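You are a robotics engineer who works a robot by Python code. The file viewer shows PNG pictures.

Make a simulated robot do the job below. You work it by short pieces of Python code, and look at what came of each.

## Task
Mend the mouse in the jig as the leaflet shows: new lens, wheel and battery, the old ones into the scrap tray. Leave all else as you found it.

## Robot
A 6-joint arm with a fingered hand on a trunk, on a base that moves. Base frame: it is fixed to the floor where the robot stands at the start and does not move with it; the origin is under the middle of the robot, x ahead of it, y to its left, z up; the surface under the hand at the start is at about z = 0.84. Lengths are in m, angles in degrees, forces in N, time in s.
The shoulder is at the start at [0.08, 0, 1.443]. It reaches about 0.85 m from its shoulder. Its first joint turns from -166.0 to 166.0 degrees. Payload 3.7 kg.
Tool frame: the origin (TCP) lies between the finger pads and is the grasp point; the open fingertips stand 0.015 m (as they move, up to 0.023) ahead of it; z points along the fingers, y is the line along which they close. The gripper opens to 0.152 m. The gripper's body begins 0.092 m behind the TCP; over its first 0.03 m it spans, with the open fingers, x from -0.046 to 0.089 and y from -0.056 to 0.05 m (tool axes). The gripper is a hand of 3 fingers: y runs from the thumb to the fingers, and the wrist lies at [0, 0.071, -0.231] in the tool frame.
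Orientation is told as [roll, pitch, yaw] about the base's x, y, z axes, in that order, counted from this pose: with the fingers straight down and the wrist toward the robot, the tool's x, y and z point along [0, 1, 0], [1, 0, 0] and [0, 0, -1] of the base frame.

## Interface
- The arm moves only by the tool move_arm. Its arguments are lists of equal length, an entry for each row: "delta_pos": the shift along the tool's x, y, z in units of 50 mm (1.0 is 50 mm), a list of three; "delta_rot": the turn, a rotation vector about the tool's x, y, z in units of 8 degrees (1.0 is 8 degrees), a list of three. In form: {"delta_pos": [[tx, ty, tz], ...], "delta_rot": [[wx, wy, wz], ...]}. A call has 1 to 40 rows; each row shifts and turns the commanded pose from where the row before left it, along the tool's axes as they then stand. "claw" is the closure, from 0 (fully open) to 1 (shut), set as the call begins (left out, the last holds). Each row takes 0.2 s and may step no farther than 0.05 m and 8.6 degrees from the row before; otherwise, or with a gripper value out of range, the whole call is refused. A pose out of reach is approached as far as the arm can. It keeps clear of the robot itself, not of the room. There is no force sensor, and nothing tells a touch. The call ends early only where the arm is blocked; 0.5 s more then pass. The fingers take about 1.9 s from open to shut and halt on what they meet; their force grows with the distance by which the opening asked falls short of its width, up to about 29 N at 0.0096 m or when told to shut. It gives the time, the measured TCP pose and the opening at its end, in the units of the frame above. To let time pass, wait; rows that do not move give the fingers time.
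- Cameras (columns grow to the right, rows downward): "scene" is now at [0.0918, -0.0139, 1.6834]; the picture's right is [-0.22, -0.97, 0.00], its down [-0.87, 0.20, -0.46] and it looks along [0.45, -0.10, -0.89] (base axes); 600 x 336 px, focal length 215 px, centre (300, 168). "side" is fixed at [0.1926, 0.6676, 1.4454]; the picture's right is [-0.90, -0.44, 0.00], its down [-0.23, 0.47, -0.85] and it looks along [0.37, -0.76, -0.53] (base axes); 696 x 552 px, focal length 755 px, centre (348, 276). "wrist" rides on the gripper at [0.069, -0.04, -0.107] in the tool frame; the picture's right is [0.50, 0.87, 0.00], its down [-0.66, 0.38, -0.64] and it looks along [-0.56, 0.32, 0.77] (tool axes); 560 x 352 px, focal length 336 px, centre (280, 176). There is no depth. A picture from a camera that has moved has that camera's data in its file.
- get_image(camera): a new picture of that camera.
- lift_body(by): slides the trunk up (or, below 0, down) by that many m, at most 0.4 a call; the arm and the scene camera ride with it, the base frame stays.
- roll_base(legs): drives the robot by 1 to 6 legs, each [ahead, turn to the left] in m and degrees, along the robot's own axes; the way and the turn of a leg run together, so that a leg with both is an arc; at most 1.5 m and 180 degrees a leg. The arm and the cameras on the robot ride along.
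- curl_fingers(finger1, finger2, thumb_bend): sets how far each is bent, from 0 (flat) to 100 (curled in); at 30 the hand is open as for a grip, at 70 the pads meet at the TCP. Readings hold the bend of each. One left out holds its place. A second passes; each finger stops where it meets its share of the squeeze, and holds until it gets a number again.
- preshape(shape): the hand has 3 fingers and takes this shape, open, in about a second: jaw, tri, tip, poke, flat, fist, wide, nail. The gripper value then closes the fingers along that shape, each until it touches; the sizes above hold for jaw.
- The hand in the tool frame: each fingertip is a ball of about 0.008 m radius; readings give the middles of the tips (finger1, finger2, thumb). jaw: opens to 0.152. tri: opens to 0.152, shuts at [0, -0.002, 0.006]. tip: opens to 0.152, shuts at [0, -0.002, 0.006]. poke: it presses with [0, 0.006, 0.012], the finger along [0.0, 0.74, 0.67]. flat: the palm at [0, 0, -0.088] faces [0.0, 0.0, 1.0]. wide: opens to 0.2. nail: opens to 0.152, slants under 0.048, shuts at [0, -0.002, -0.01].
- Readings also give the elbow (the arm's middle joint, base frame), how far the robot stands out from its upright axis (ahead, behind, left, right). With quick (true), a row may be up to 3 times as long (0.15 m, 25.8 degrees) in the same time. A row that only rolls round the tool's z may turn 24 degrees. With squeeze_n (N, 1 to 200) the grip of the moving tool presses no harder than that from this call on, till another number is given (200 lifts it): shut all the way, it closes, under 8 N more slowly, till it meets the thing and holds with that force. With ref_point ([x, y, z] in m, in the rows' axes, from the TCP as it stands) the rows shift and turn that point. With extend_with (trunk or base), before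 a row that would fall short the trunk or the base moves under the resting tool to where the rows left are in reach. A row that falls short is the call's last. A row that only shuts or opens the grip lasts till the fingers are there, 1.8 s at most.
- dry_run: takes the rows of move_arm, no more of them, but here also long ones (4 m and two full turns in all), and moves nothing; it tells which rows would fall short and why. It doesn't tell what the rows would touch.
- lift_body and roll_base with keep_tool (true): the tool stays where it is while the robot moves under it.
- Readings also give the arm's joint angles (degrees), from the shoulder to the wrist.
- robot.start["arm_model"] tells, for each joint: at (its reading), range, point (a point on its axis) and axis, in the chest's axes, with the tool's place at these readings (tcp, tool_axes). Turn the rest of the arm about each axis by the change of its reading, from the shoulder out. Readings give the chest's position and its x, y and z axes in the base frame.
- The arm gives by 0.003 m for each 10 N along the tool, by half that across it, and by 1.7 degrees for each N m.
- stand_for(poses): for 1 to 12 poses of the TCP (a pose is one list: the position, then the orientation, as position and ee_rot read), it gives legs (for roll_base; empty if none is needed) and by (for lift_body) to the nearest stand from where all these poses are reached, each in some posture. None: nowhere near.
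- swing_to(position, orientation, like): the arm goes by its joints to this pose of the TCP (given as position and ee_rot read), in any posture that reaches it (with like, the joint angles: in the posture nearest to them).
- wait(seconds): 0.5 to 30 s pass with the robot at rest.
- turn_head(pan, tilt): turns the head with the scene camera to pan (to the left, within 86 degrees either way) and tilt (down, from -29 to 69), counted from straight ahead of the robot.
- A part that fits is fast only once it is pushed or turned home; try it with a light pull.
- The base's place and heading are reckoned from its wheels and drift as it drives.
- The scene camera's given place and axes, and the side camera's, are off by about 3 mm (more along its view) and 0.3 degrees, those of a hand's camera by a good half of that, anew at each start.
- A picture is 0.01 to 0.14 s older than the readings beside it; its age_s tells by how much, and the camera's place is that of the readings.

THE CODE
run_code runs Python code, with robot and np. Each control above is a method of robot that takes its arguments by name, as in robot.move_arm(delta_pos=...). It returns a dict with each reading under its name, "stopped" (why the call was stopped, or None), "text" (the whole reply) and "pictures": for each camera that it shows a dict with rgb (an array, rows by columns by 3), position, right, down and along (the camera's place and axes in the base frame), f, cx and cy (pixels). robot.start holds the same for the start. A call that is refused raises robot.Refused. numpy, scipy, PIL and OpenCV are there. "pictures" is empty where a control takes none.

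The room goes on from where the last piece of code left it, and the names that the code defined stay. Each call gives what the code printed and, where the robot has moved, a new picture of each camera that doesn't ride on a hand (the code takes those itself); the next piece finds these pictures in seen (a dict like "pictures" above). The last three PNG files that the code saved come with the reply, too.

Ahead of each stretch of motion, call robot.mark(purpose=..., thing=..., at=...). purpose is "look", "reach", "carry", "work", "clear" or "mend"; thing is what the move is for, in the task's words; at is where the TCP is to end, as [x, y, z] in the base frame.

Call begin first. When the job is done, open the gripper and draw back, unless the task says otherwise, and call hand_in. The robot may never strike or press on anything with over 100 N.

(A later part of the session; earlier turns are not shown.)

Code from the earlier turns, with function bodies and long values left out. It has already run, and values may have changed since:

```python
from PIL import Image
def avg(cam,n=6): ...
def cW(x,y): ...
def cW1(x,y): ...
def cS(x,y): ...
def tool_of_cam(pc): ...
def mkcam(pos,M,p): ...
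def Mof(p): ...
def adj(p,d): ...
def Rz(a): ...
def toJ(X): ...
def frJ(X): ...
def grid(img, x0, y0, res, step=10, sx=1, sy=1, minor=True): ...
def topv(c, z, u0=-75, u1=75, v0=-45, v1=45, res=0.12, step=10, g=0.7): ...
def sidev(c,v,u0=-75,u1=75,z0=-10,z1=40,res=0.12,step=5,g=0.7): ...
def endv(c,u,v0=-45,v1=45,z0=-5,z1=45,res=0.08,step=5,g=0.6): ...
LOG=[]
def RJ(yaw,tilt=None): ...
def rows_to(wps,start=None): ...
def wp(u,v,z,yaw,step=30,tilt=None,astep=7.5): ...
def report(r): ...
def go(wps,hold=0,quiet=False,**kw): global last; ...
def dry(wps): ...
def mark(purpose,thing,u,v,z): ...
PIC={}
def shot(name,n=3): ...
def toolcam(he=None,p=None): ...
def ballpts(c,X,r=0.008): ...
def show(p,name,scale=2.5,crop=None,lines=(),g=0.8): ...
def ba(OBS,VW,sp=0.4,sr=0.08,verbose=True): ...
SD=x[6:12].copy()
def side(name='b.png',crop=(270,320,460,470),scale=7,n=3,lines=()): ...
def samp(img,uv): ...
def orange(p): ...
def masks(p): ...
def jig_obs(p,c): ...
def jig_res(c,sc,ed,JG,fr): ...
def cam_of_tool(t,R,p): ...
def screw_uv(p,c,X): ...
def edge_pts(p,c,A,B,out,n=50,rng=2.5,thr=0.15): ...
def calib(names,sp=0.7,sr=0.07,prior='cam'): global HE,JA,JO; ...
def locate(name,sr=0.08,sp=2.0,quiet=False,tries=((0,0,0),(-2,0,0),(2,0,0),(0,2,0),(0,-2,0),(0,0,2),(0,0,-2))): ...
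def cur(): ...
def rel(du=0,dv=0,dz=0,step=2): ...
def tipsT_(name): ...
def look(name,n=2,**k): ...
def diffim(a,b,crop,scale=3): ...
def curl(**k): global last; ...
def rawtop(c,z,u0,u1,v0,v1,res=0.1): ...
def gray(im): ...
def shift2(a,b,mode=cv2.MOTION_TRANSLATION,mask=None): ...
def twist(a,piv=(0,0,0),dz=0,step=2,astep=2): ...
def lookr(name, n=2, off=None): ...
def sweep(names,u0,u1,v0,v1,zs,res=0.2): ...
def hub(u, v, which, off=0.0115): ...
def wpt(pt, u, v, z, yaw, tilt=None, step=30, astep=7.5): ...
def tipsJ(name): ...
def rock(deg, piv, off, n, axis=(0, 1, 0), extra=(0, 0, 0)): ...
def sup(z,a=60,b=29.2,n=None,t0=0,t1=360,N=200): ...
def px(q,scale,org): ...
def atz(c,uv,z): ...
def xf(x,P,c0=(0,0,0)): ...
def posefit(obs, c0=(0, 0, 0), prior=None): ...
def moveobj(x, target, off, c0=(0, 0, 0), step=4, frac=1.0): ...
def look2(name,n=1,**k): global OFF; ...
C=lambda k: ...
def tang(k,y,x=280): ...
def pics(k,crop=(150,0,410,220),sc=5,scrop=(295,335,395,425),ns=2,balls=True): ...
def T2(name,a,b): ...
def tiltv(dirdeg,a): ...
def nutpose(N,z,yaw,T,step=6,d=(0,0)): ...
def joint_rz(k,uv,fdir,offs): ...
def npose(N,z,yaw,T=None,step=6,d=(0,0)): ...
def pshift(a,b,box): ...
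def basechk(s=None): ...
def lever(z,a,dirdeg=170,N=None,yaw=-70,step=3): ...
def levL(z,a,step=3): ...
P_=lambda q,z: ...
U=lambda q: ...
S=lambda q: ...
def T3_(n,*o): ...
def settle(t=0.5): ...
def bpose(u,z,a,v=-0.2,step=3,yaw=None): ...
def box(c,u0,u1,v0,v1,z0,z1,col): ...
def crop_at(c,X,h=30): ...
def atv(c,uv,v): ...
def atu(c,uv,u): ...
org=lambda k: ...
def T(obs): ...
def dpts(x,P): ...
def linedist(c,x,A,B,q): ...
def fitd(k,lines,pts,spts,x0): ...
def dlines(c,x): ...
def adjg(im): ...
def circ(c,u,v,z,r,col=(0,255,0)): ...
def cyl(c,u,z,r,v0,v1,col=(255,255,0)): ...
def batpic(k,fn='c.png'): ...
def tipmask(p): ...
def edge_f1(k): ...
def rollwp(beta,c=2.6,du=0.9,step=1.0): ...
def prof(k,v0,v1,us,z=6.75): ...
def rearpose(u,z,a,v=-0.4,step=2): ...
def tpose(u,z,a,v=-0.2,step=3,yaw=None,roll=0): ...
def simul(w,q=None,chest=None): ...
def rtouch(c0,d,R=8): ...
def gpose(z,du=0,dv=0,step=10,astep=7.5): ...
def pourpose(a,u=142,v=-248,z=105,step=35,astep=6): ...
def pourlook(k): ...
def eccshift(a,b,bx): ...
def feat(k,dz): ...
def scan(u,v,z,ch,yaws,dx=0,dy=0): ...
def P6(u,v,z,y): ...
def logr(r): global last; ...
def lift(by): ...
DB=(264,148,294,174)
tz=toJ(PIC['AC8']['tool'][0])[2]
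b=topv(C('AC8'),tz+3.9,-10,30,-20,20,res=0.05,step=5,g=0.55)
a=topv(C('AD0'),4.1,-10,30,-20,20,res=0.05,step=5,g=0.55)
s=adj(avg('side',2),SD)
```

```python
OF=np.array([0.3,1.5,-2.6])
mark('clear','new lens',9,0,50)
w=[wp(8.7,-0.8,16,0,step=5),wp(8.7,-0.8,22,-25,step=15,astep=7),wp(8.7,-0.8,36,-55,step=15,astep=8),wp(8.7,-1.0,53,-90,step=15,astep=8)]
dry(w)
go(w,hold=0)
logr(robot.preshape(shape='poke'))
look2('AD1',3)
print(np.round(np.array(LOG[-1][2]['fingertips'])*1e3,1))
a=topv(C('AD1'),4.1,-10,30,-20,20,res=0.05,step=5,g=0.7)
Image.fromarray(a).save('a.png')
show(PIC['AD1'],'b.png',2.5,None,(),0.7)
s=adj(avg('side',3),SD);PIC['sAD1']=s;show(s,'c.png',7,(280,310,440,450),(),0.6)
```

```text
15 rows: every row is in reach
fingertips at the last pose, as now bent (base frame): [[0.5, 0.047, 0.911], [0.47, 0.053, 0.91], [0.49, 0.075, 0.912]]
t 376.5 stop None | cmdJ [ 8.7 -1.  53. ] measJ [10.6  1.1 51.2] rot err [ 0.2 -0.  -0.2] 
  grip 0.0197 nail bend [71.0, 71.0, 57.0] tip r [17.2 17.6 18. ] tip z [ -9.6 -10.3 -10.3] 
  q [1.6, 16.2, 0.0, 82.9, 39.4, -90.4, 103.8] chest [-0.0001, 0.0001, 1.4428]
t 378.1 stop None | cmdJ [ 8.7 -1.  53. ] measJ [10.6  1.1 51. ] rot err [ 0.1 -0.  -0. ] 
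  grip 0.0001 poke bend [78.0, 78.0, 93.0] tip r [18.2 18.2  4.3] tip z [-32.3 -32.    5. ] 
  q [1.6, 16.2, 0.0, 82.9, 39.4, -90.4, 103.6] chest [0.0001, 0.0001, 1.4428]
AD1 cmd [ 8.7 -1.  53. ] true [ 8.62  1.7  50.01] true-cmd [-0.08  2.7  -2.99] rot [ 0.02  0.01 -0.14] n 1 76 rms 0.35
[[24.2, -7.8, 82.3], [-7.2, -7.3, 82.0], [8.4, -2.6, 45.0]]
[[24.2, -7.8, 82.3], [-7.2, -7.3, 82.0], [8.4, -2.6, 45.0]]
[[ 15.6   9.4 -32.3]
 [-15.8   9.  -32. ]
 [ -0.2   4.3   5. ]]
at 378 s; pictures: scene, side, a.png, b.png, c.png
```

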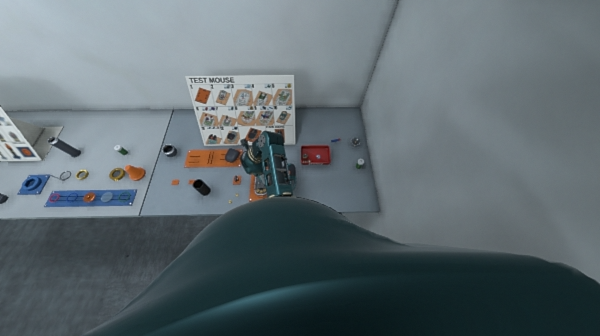

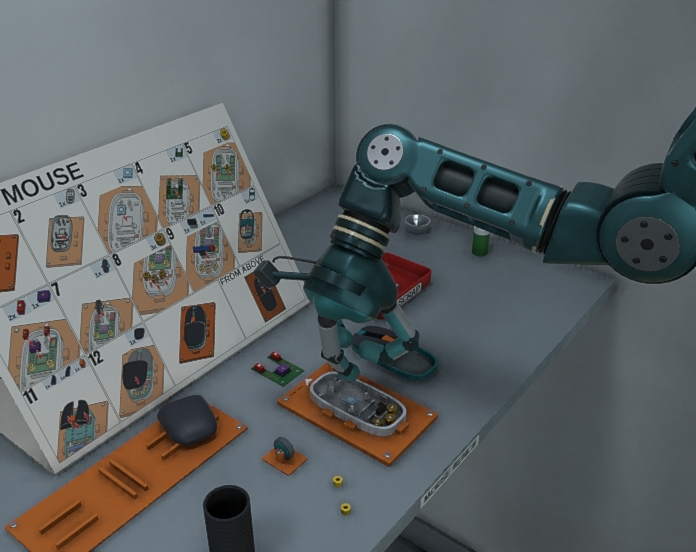

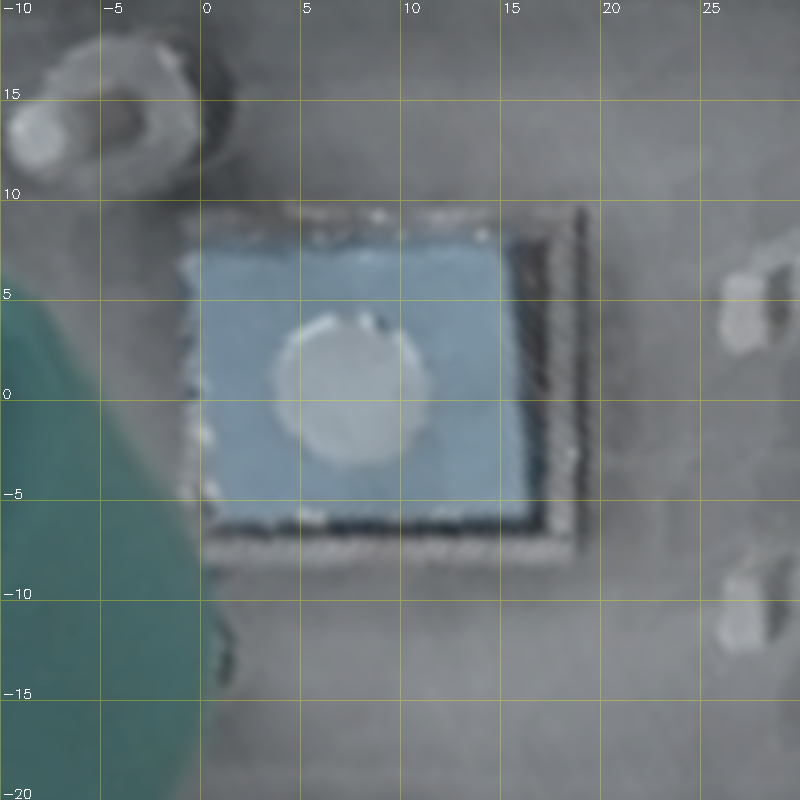

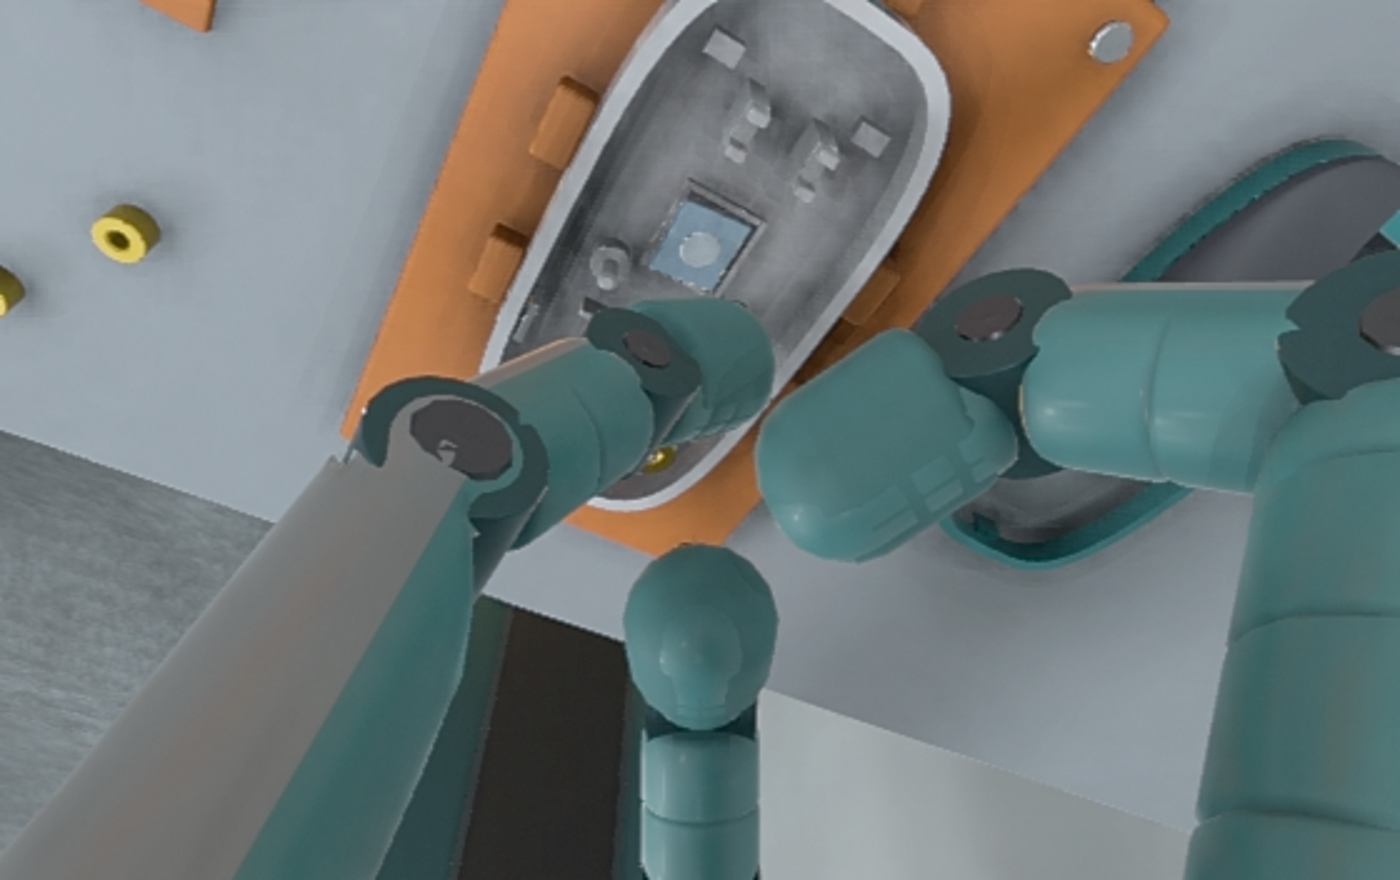

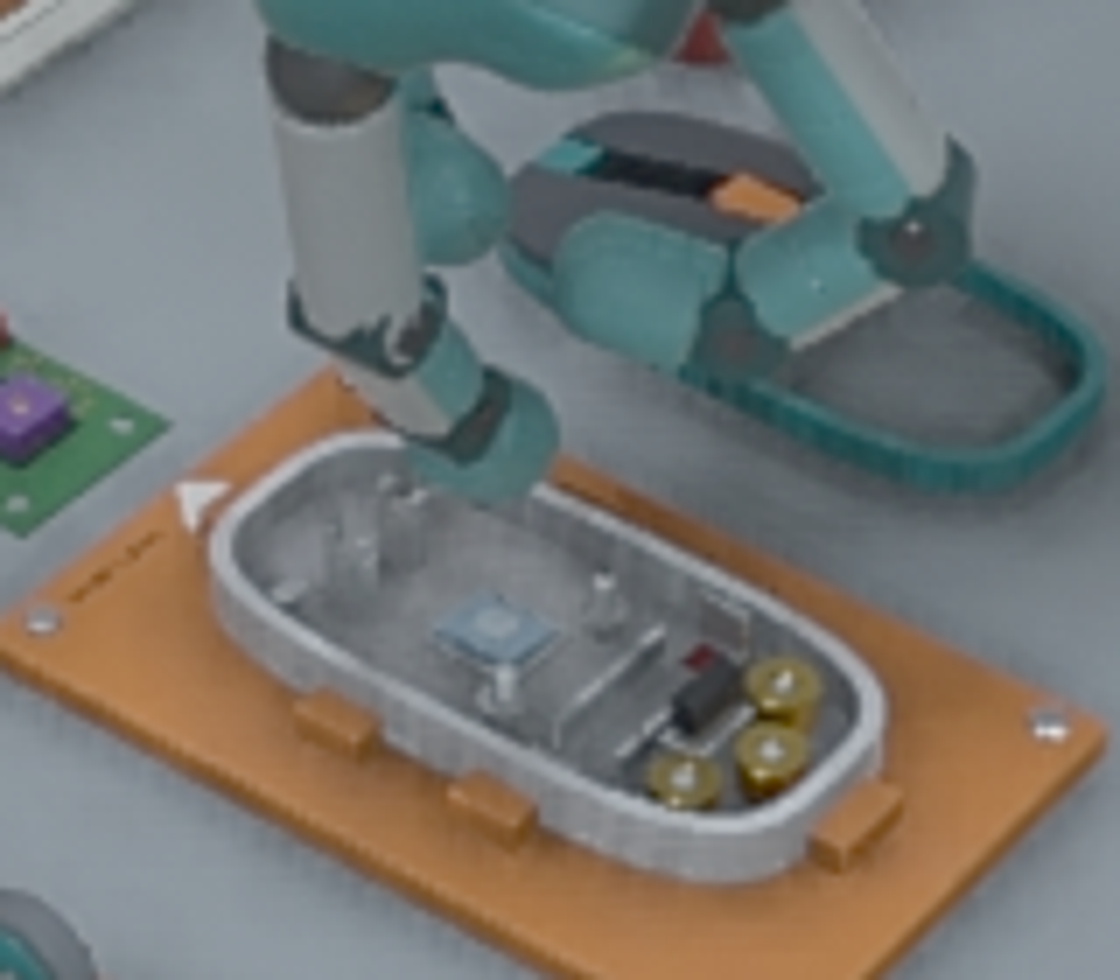

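```python
OF=np.array([0.0,2.6,-2.9])
mark('reach','new lens',8.5,5.5,19)
def tp(u,v,z,yaw,step=20,**k): return wp(u-OF[0],v-OF[1],z-OF[2],yaw,step=step,**k)
go([tp(8.5,5.6,27,-90,step=12),tp(8.5,5.6,20.5,-90,step=4)],hold=1)
look2('AD2',2)
pics('AD2',(190,80,370,260),6,(310,360,400,440))
```

```text
t 379.2 stop None | cmdJ [ 8.5  3.  23.4] measJ [11.   5.5 19.7] rot err [ 0.1  0.1 -0. ] 
  grip 0.0001 poke bend [78.0, 78.0, 90.0] tip r [19.1 19.9  0.7] tip z [-32.4 -32.8   7.4] 
  q [0.9, 16.6, 0.0, 75.8, 39.5, -84.9, 99.9] chest [0.0001, 0.0001, 1.4428]
AD2 cmd [ 8.5  3.  23.4] true [ 8.28  5.99 19.75] true-cmd [-0.22  2.99 -3.65] rot [ 0.01  0.01 -0.09] n 1 69 rms 0.35
[[24.6, -3.9, 52.1], [-8.8, -4.2, 52.6], [8.3, 5.3, 12.4]]
[[24.6, -3.9, 52.1], [-8.8, -4.2, 52.6], [8.3, 5.3, 12.4]]
at 379 s; pictures: scene, side, a.png, b.png
```

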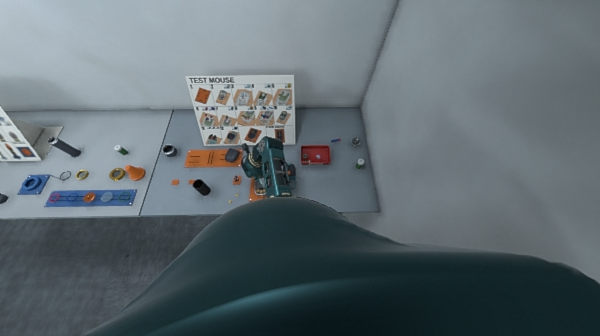

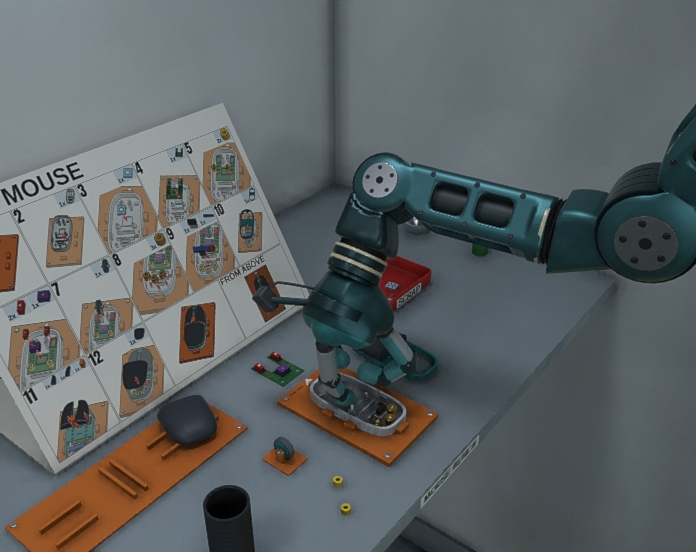

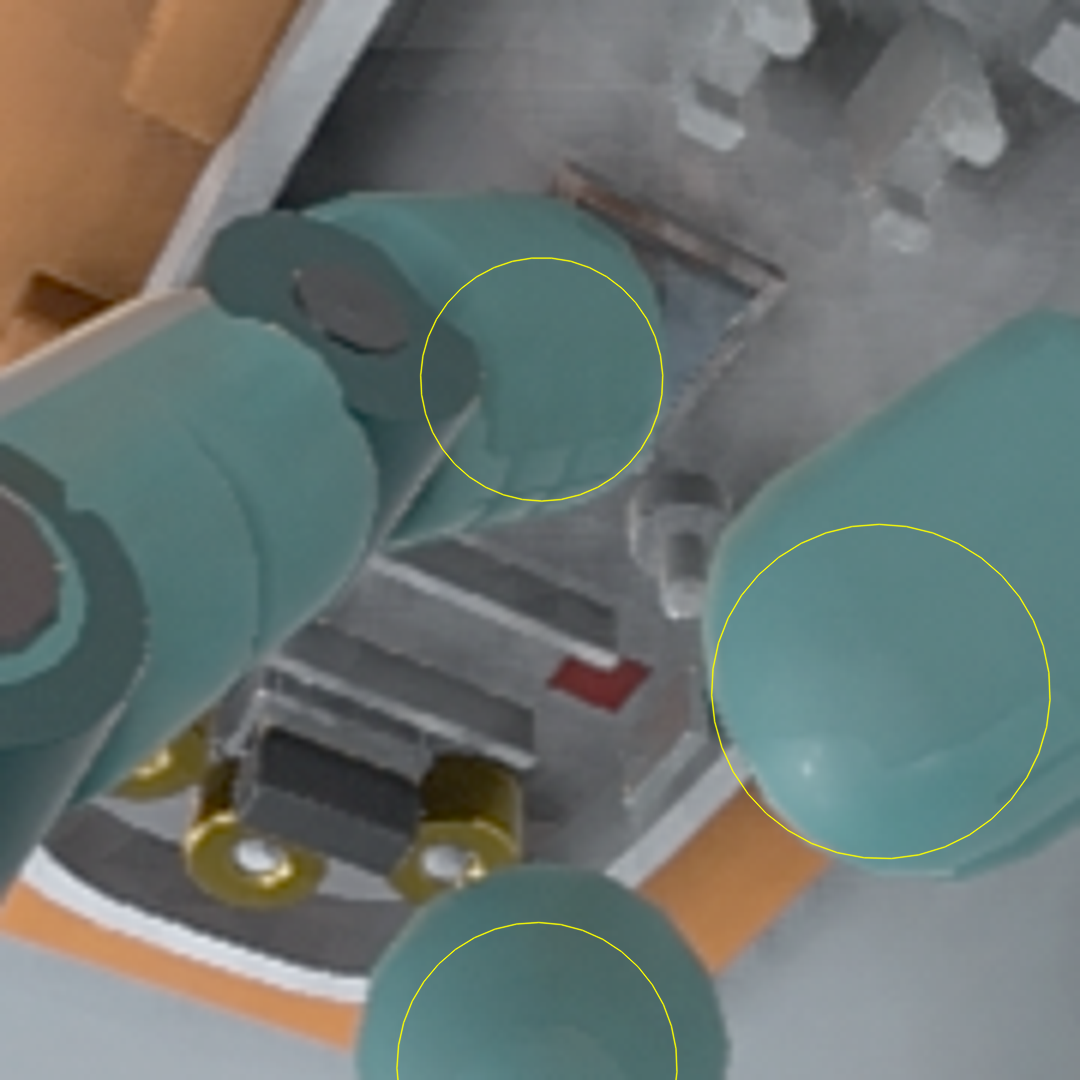

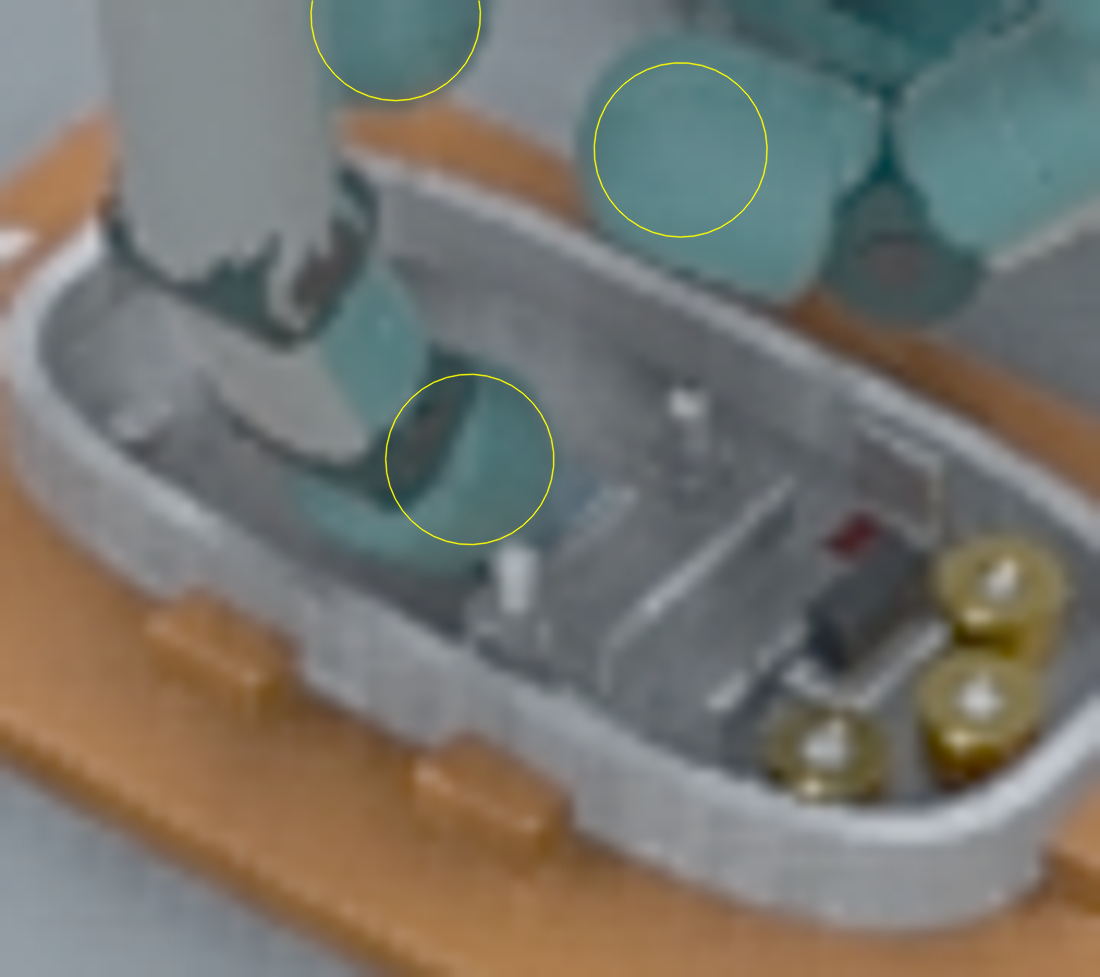

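```python
p=look2('AD3',4)
a=topv(C('AD3'),4.1,-10,30,-20,20,res=0.05,step=5,g=0.5)
b=topv(C('AA0'),4.1,-10,30,-20,20,res=0.05,step=5,g=0.6)
Image.fromarray(np.hstack([a,b])).save('a.png')
```

```text
AD3 cmd [ 8.5  3.  23.4] true [ 8.28  5.99 19.75] true-cmd [-0.22  2.99 -3.65] rot [ 0.01  0.01 -0.09] n 1 69 rms 0.35
[[24.6, -3.9, 52.1], [-8.8, -4.2, 52.6], [8.3, 5.3, 12.4]]
[[24.6, -3.9, 52.1], [-8.8, -4.2, 52.6], [8.3, 5.3, 12.4]]
at 379 s; pictures: a.png
```

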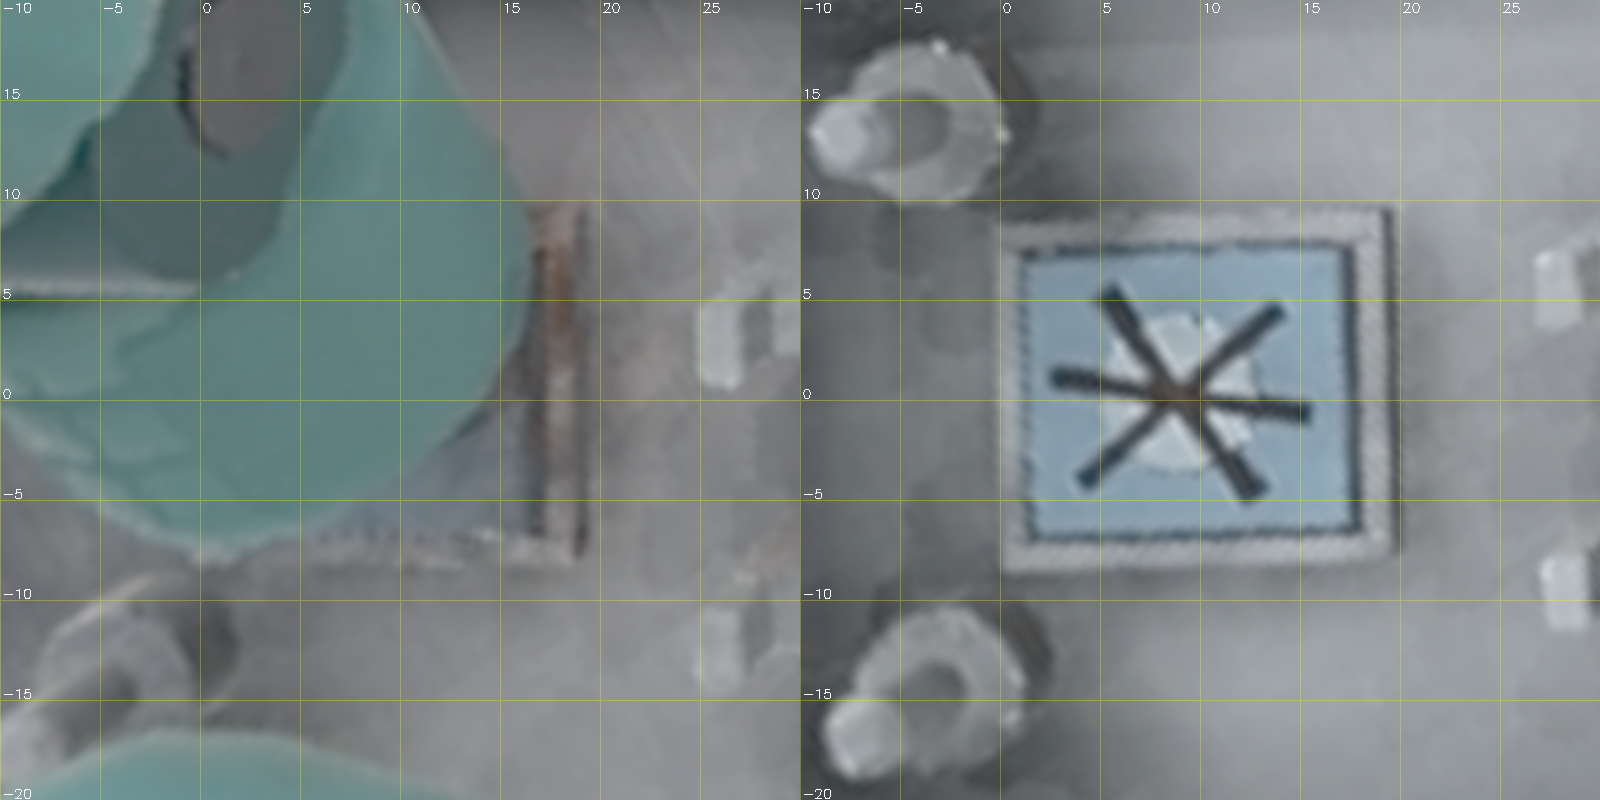

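```python
OF=np.array([-0.2,2.9,-3.4])
mark('work','new lens',8.4,1.5,18.2)
go([tp(8.4,4.5,21.6,-90,step=3),tp(8.4,1.5,21.6,-90,step=3),tp(8.4,1.3,18.2,-90,step=2)],hold=1)
look2('AD4',1)
mark('reach','dongle (check its seat)',-35,1,31)
go([tp(8,1.3,28,-90,step=10),tp(-5,1.2,36,-90,step=16),tp(-35,1.0,35,-90,step=16)],hold=1)
look2('AD5',3)
a=topv(C('AD5'),4.1,-10,30,-20,20,res=0.05,step=5,g=0.6)
b=topv(C('AD3'),15.5,-55,-15,-20,20,res=0.05,step=5,g=0.5)
Image.fromarray(np.hstack([a,b])).save('c.png')
pics('AD5',(190,20,400,260),5,(320,350,420,440))
```

```text
t 380.3 stop None | cmdJ [ 8.6 -1.6 21.6] measJ [10.8  1.  20.6] rot err [ 0.2 -0.  -0. ] 
  grip 0.0001 poke bend [78.0, 78.0, 90.0] tip r [19.1 19.9  0.4] tip z [-32.4 -32.8   6.5] 
  q [1.7, 16.3, 0.0, 76.1, 39.6, -85.4, 99.3] chest [0.0002, 0.0017, 1.4432]
AD4 cmd [ 8.6 -1.6 21.6] true [ 8.17  0.55 19.62] true-cmd [-0.43  2.15 -1.98] rot [-0.01 -0.06 -0.19] n 1 72 rms 0.31
[[24.4, -9.4, 52.0], [-9.0, -9.6, 52.4], [8.0, 0.2, 13.1]]
[[24.4, -9.4, 52.0], [-9.0, -9.6, 52.4], [8.0, 0.2, 13.1]]
t 381.8 stop None | cmdJ [-34.8  -1.9  38.4] measJ [-34.6  -0.8  37. ] rot err [ 0.2 -0.1 -0. ] 
  grip 0.0001 poke bend [78.0, 78.0, 89.0] tip r [19.1 19.9  0.4] tip z [-32.4 -32.8   6.5] 
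  q [0.5, 8.3, 0.0, 90.9, 39.2, -89.7, 104.5] chest [0.0001, 0.0016, 1.4432]
AD5 cmd [-34.8  -1.9  38.4] true [-36.4    0.14  36.25] true-cmd [-1.6   2.04 -2.15] rot [ 0.01 -0.01 -0.05] n 1 62 rms 0.6
[[-20.1, -9.8, 68.6], [-53.5, -10.0, 69.0], [-36.6, -0.2, 29.7]]
[[-20.1, -9.8, 68.6], [-53.5, -10.0, 69.0], [-36.6, -0.2, 29.7]]
at 382 s; pictures: scene, side, c.png, a.png, b.png
```

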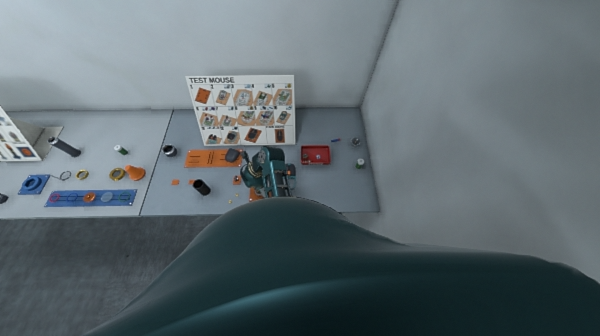

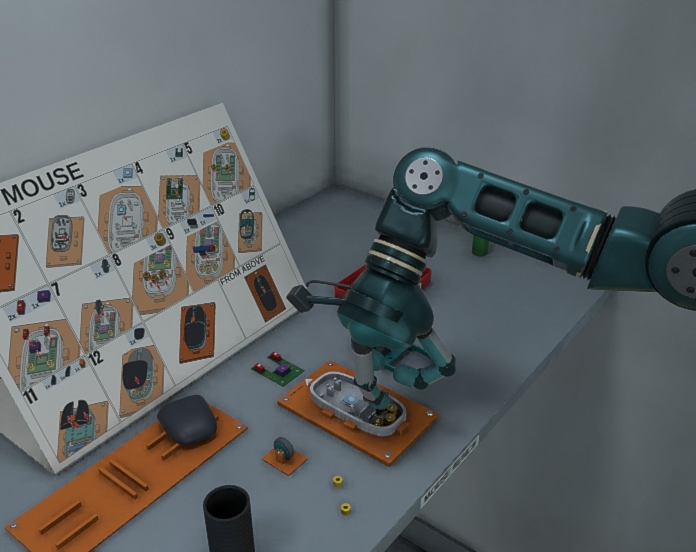

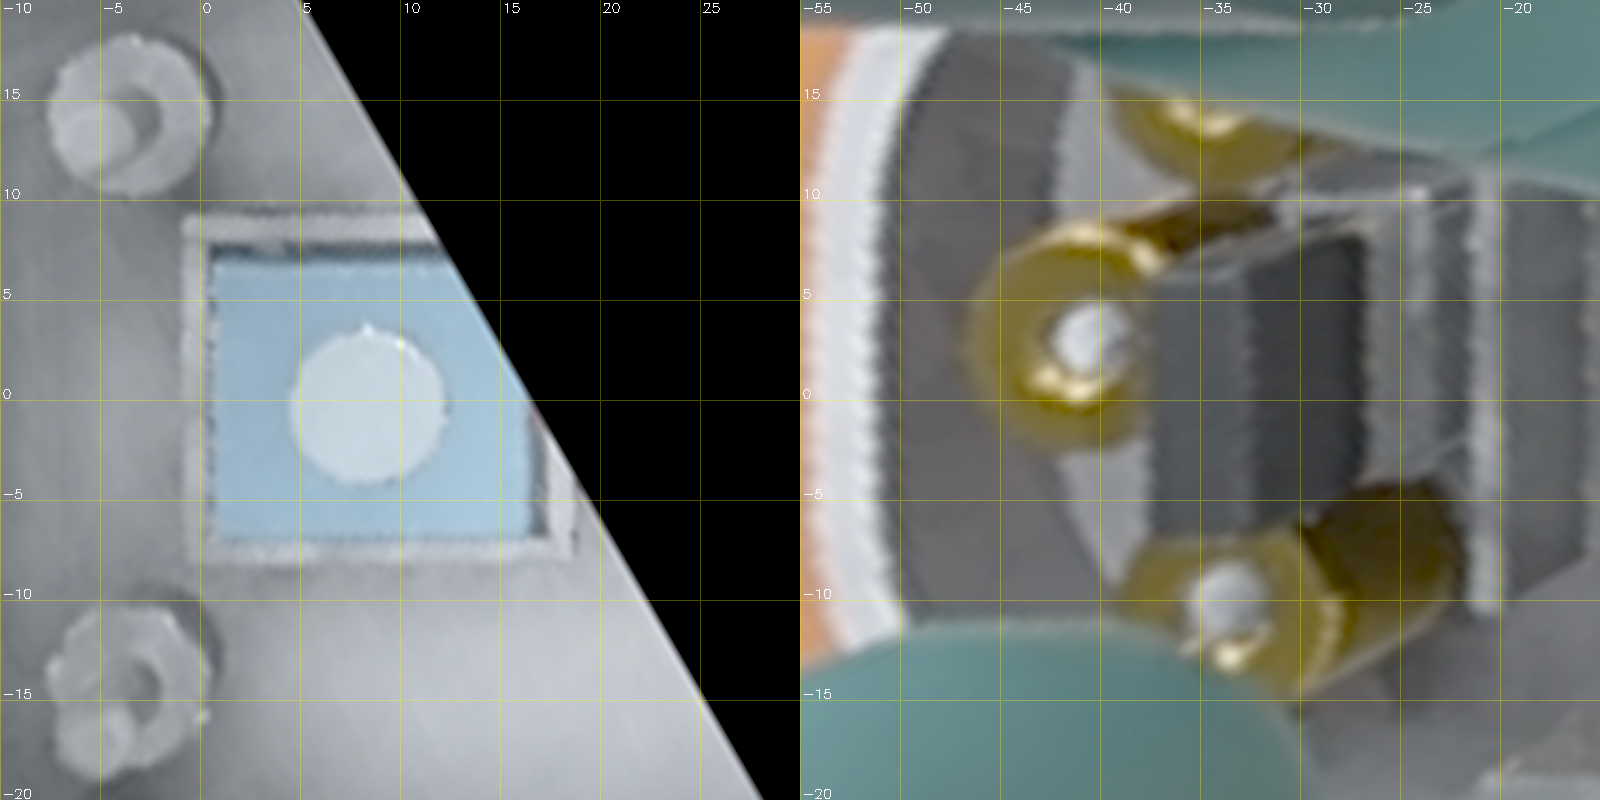

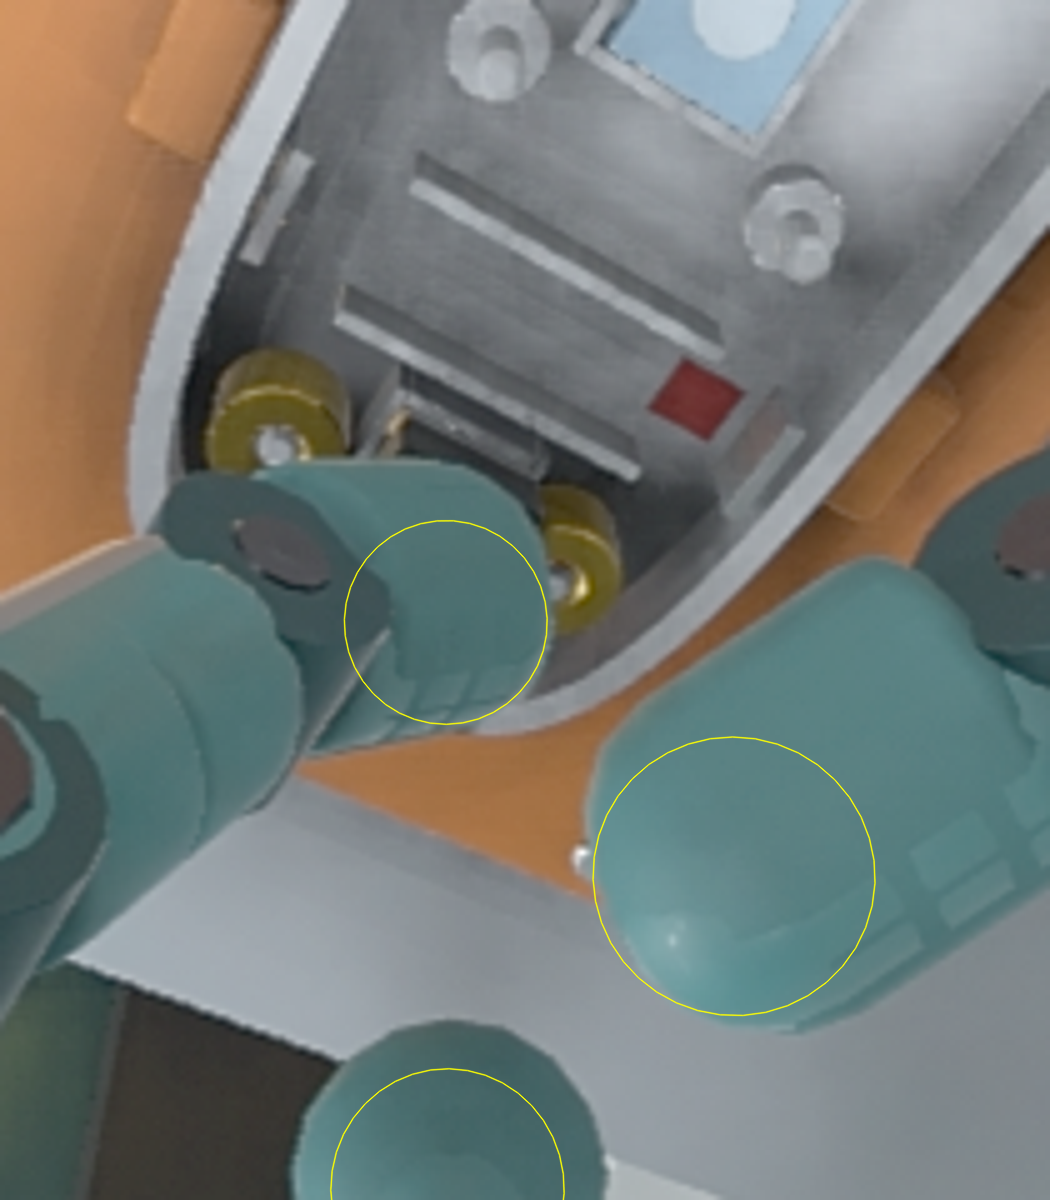

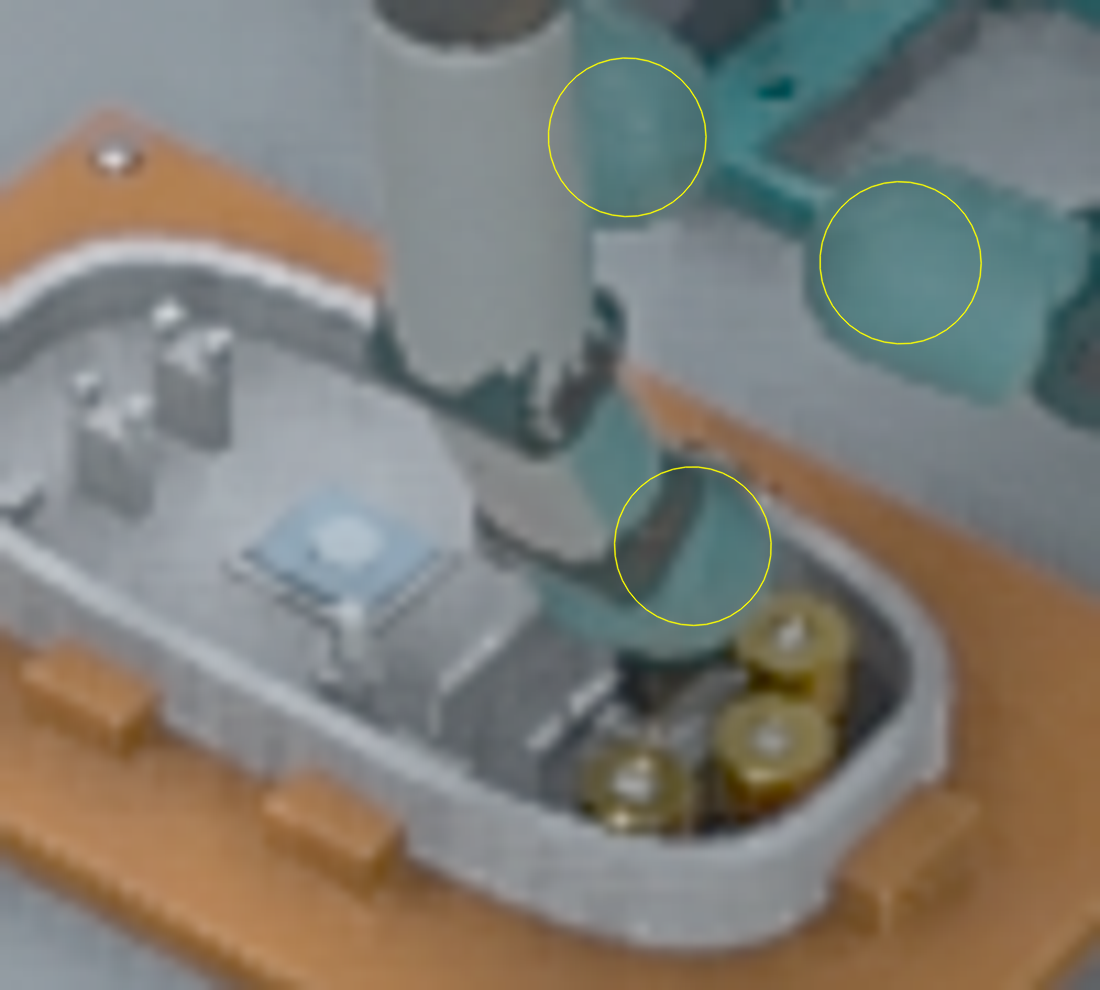

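```python
OF=np.array([-1.0,2.1,-2.1])
mark('work','dongle (press it home)',-35,0,29.2)
go([tp(-35,0,32,-90,step=3),tp(-35,0,29.0,-90,step=2)],hold=1)
look2('AD6',1)
mark('reach','circuit board',120,1,-5.5)
go([tp(-34,0,40,-90,step=11),tp(30,0,56,-106,step=25)])
logr(robot.preshape(shape='nail'))
look2('AD7',3)
a=topv(C('AD7'),4.1,-10,30,-20,20,res=0.05,step=5,g=0.6)
b=topv(C('AD7'),15.5,-55,-15,-20,20,res=0.05,step=5,g=0.5)
Image.fromarray(np.hstack([a,b])).save('c.png')
show(PIC['AD7'],'a.png',2.5,None,(),0.7)
for k in ['U1','U2','U3','U4','U5','U6','U7']:
    if k in PIC: print(k,toJ(PIC[k]['tool'][0]).round(2),toJ(PIC[k]['cmd'][0]).round(2),tipsJ(k).round(1).tolist())
```

```text
t 382.9 stop None | cmdJ [-34.   -2.1  31.1] measJ [-33.    0.8  31.8] rot err [ 0.3 -0.  -0.1] 
  grip 0.0001 poke bend [78.0, 78.0, 89.0] tip r [19.1 19.9  1.4] tip z [-32.4 -32.8   4.3] 
  q [0.5, 8.8, 0.0, 88.9, 39.3, -88.6, 103.5] chest [-0.0019, 0.0008, 1.4421]
AD6 cmd [-34.   -2.1  31.1] true [-33.81   0.89  30.14] true-cmd [ 0.19  2.99 -0.96] rot [ 0.03 -0.01 -0.04] n 1 59 rms 0.89
[[-17.5, -9.0, 62.5], [-50.9, -9.3, 62.9], [-33.5, -0.5, 25.8]]
[[-17.5, -9.0, 62.5], [-50.9, -9.3, 62.9], [-33.5, -0.5, 25.8]]
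t 385.8 stop None | cmdJ [31.  -2.1 58.1] measJ [32.4  0.3 55.9] rot err [ 0.1 -0.  -0. ] 
  grip 0.0001 poke bend [78.0, 78.0, 89.0] tip r [19.1 19.9  0.9] tip z [-32.4 -32.8   5.7] 
  q [1.4, 16.8, 0.0, 83.3, 35.8, -81.6, 116.8] chest [0.0003, -0.0003, 1.4415]
t 386.7 stop None | cmdJ [31.  -2.1 58.1] measJ [32.6  0.4 55.7] rot err [ 0.1 -0.1 -0. ] 
  grip 0.1412 nail bend [31.0, 31.0, 33.0] tip r [82.2 82.1 81.4] tip z [7.2 6.5 7.3] 
  q [1.4, 16.6, 0.0, 83.5, 35.7, -81.3, 116.7] chest [0.0001, -0.0002, 1.4415]
AD7 cmd [31.  -2.1 58.1] true [31.39  0.88 55.27] true-cmd [ 0.39  2.98 -2.83] rot [ 0.01 -0.14 -0.07] n 2 138 rms 0.48
[[88.3, -58.4, 48.2], [-48.4, -18.4, 48.6], [54.0, 79.1, 48.0]]
[[88.3, -58.4, 48.2], [-48.4, -18.4, 48.6], [54.0, 79.1, 48.0]]
U1 [13.64  0.97  9.42] [13.62 -0.38 10.1 ] [[22.9, -16.1, 19.4], [-6.8, 1.1, 20.1], [23.7, 18.4, 19.1]]
U2 [13.51  0.87  9.93] [13.62 -0.38 10.1 ] [[19.9, -10.8, 19.1], [-1.9, 0.3, 19.4], [19.5, 11.5, 20.0]]
U3 [13.25  0.81 13.22] [13.62 -0.38 13.6 ] [[19.5, -10.2, 22.7], [-2.1, 0.2, 22.7], [19.2, 11.4, 23.3]]
U4 [12.67  0.9  27.9 ] [13.62 -0.38 28.6 ] [[18.9, -10.1, 37.4], [-2.1, 0.1, 37.4], [18.7, 11.5, 38.0]]
U5 [119.65   1.56  -0.28] [121.   0.   0.] [[125.9, -9.4, 9.2], [104.9, 0.8, 9.2], [125.6, 12.2, 9.9]]
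U6 [119.15   1.56  -4.99] [121.    0.   -5.4] [[125.4, -9.4, 4.5], [104.4, 0.8, 4.5], [125.1, 12.2, 5.1]]
U7 [119.13   1.5   -5.81] [121.    0.   -5.4] [[128.0, -16.1, 4.2], [99.6, 1.9, 3.3], [128.9, 18.9, 4.2]]
at 387 s; pictures: scene, side, c.png, a.png
```

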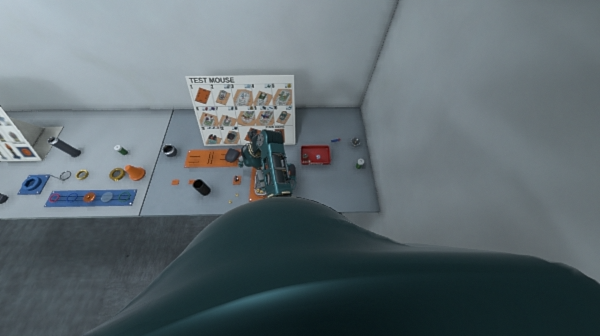

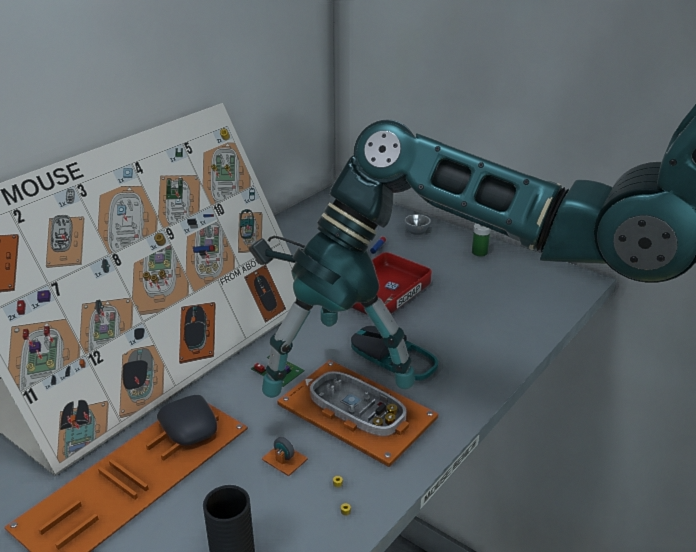

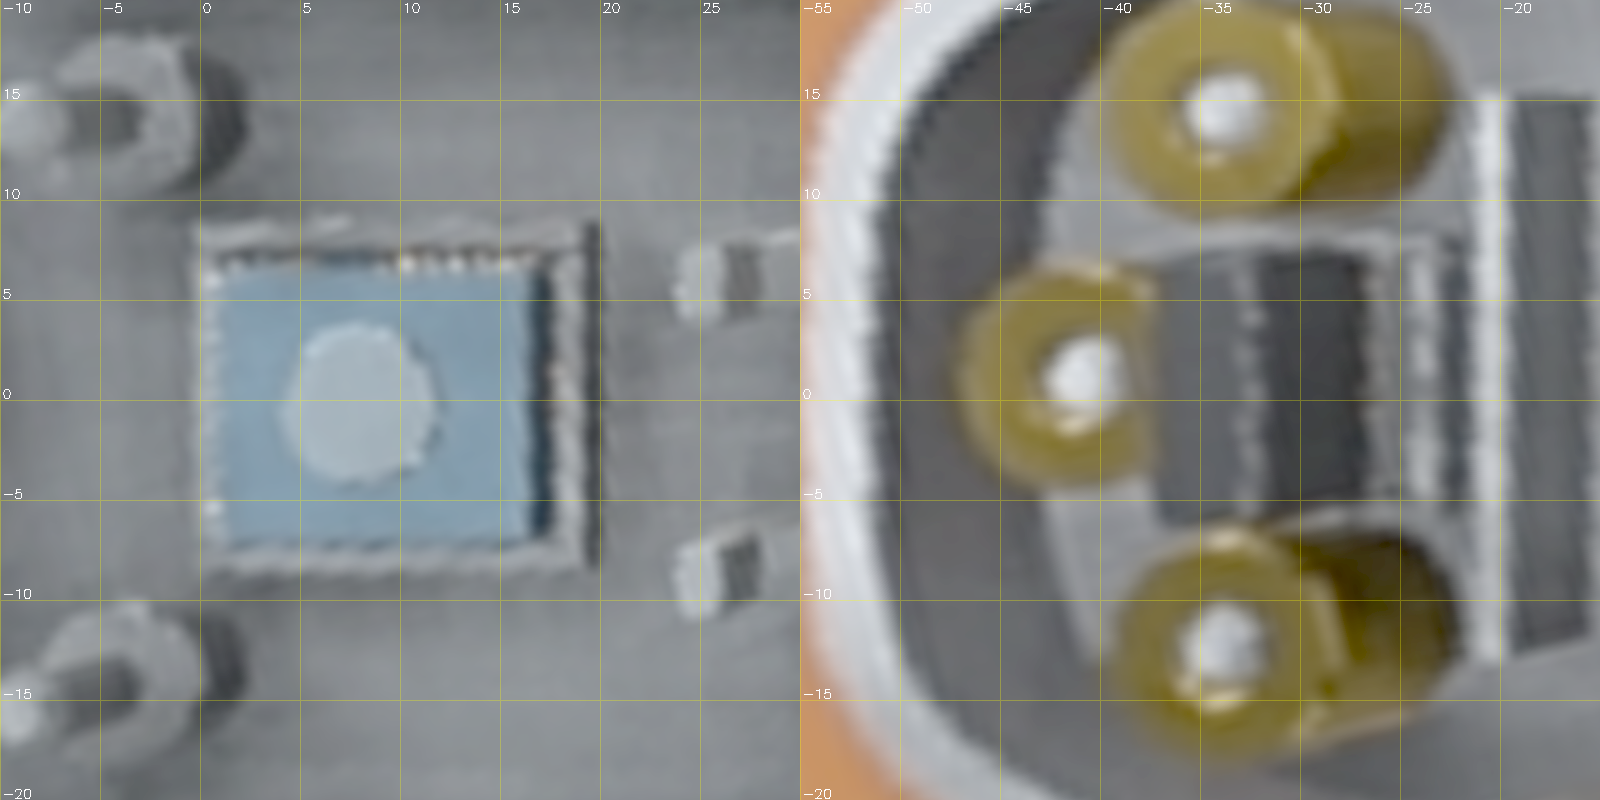

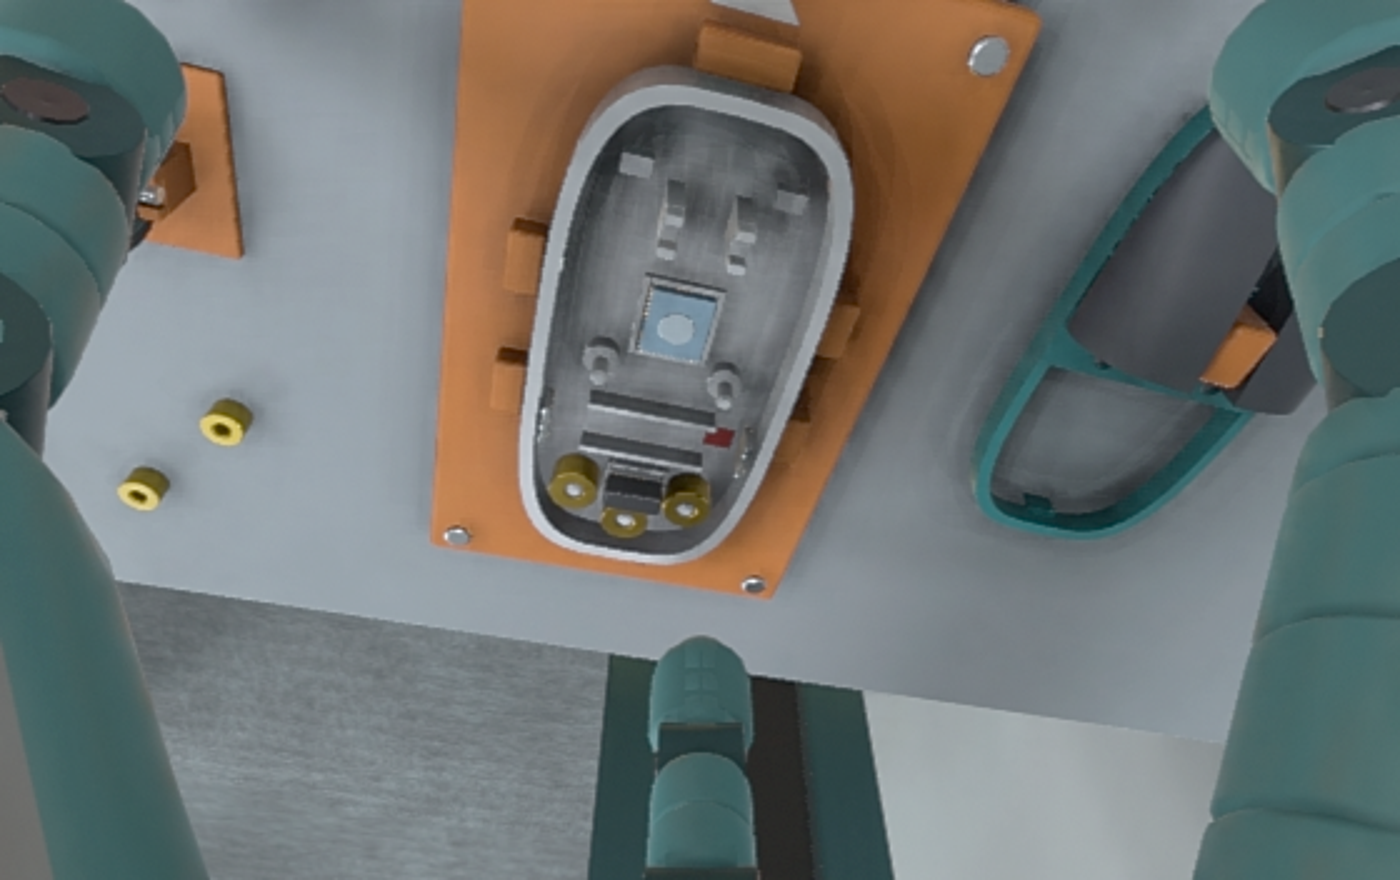

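```python
OF=np.array([0.0,2.6,-2.8])
mark('reach','circuit board',119.2,1.5,-5.5)
w=[tp(105,1.5,45,-120.7,step=14),tp(119.2,1.5,25,-120.7,step=10),tp(119.2,1.5,8,-120.7,step=9)]
dry(w)
go(w,hold=2,claw=0.85,squeeze_n=5)
look2('AE0',3)
a=topv(C('AE0'),-8.2,90,170,-35,35,res=0.1,step=10,g=0.6)
b=topv(C('U7'),-8.2,90,170,-35,35,res=0.1,step=10,g=0.6)
Image.fromarray(np.hstack([a,b])).save('c.png')
a=show(PIC['AE0'],None,3.2,(150,20,410,260),(),0.6);b=show(PIC['U7'],None,3.2,(150,20,410,260),(),0.6)
Image.fromarray(np.hstack([a,b])).save('a.png')
```

```text
11 rows: every row is in reach
fingertips at the last pose, as now bent (base frame): [[0.62, -0.043, 0.853], [0.514, 0.054, 0.852], [0.652, 0.098, 0.853]]
t 389.9 stop None | cmdJ [119.2  -1.1  10.8] measJ [120.4   0.7   7.8] rot err [ 0.2 -0.1 -0.1] 
  grip 0.0226 nail bend [71.0, 71.0, 56.0] tip r [18.4 18.2 20.4] tip z [-10.1 -11.2  -9.8] 
  q [2.0, 33.2, 0.0, 45.2, 36.4, -55.6, 115.5] chest [0.0001, -0.0002, 1.4415]
AE0 cmd [119.2  -1.1  10.8] true [117.65   1.67   8.14] true-cmd [-1.55  2.77 -2.66] rot [ 0.01 -0.07 -0.16] n 2 135 rms 0.71
[[126.7, -14.3, 18.2], [99.5, 1.5, 19.3], [128.0, 19.2, 18.0]]
[[126.7, -14.3, 18.2], [99.5, 1.5, 19.3], [128.0, 19.2, 18.0]]
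at 390 s; pictures: scene, side, c.png, a.png
```

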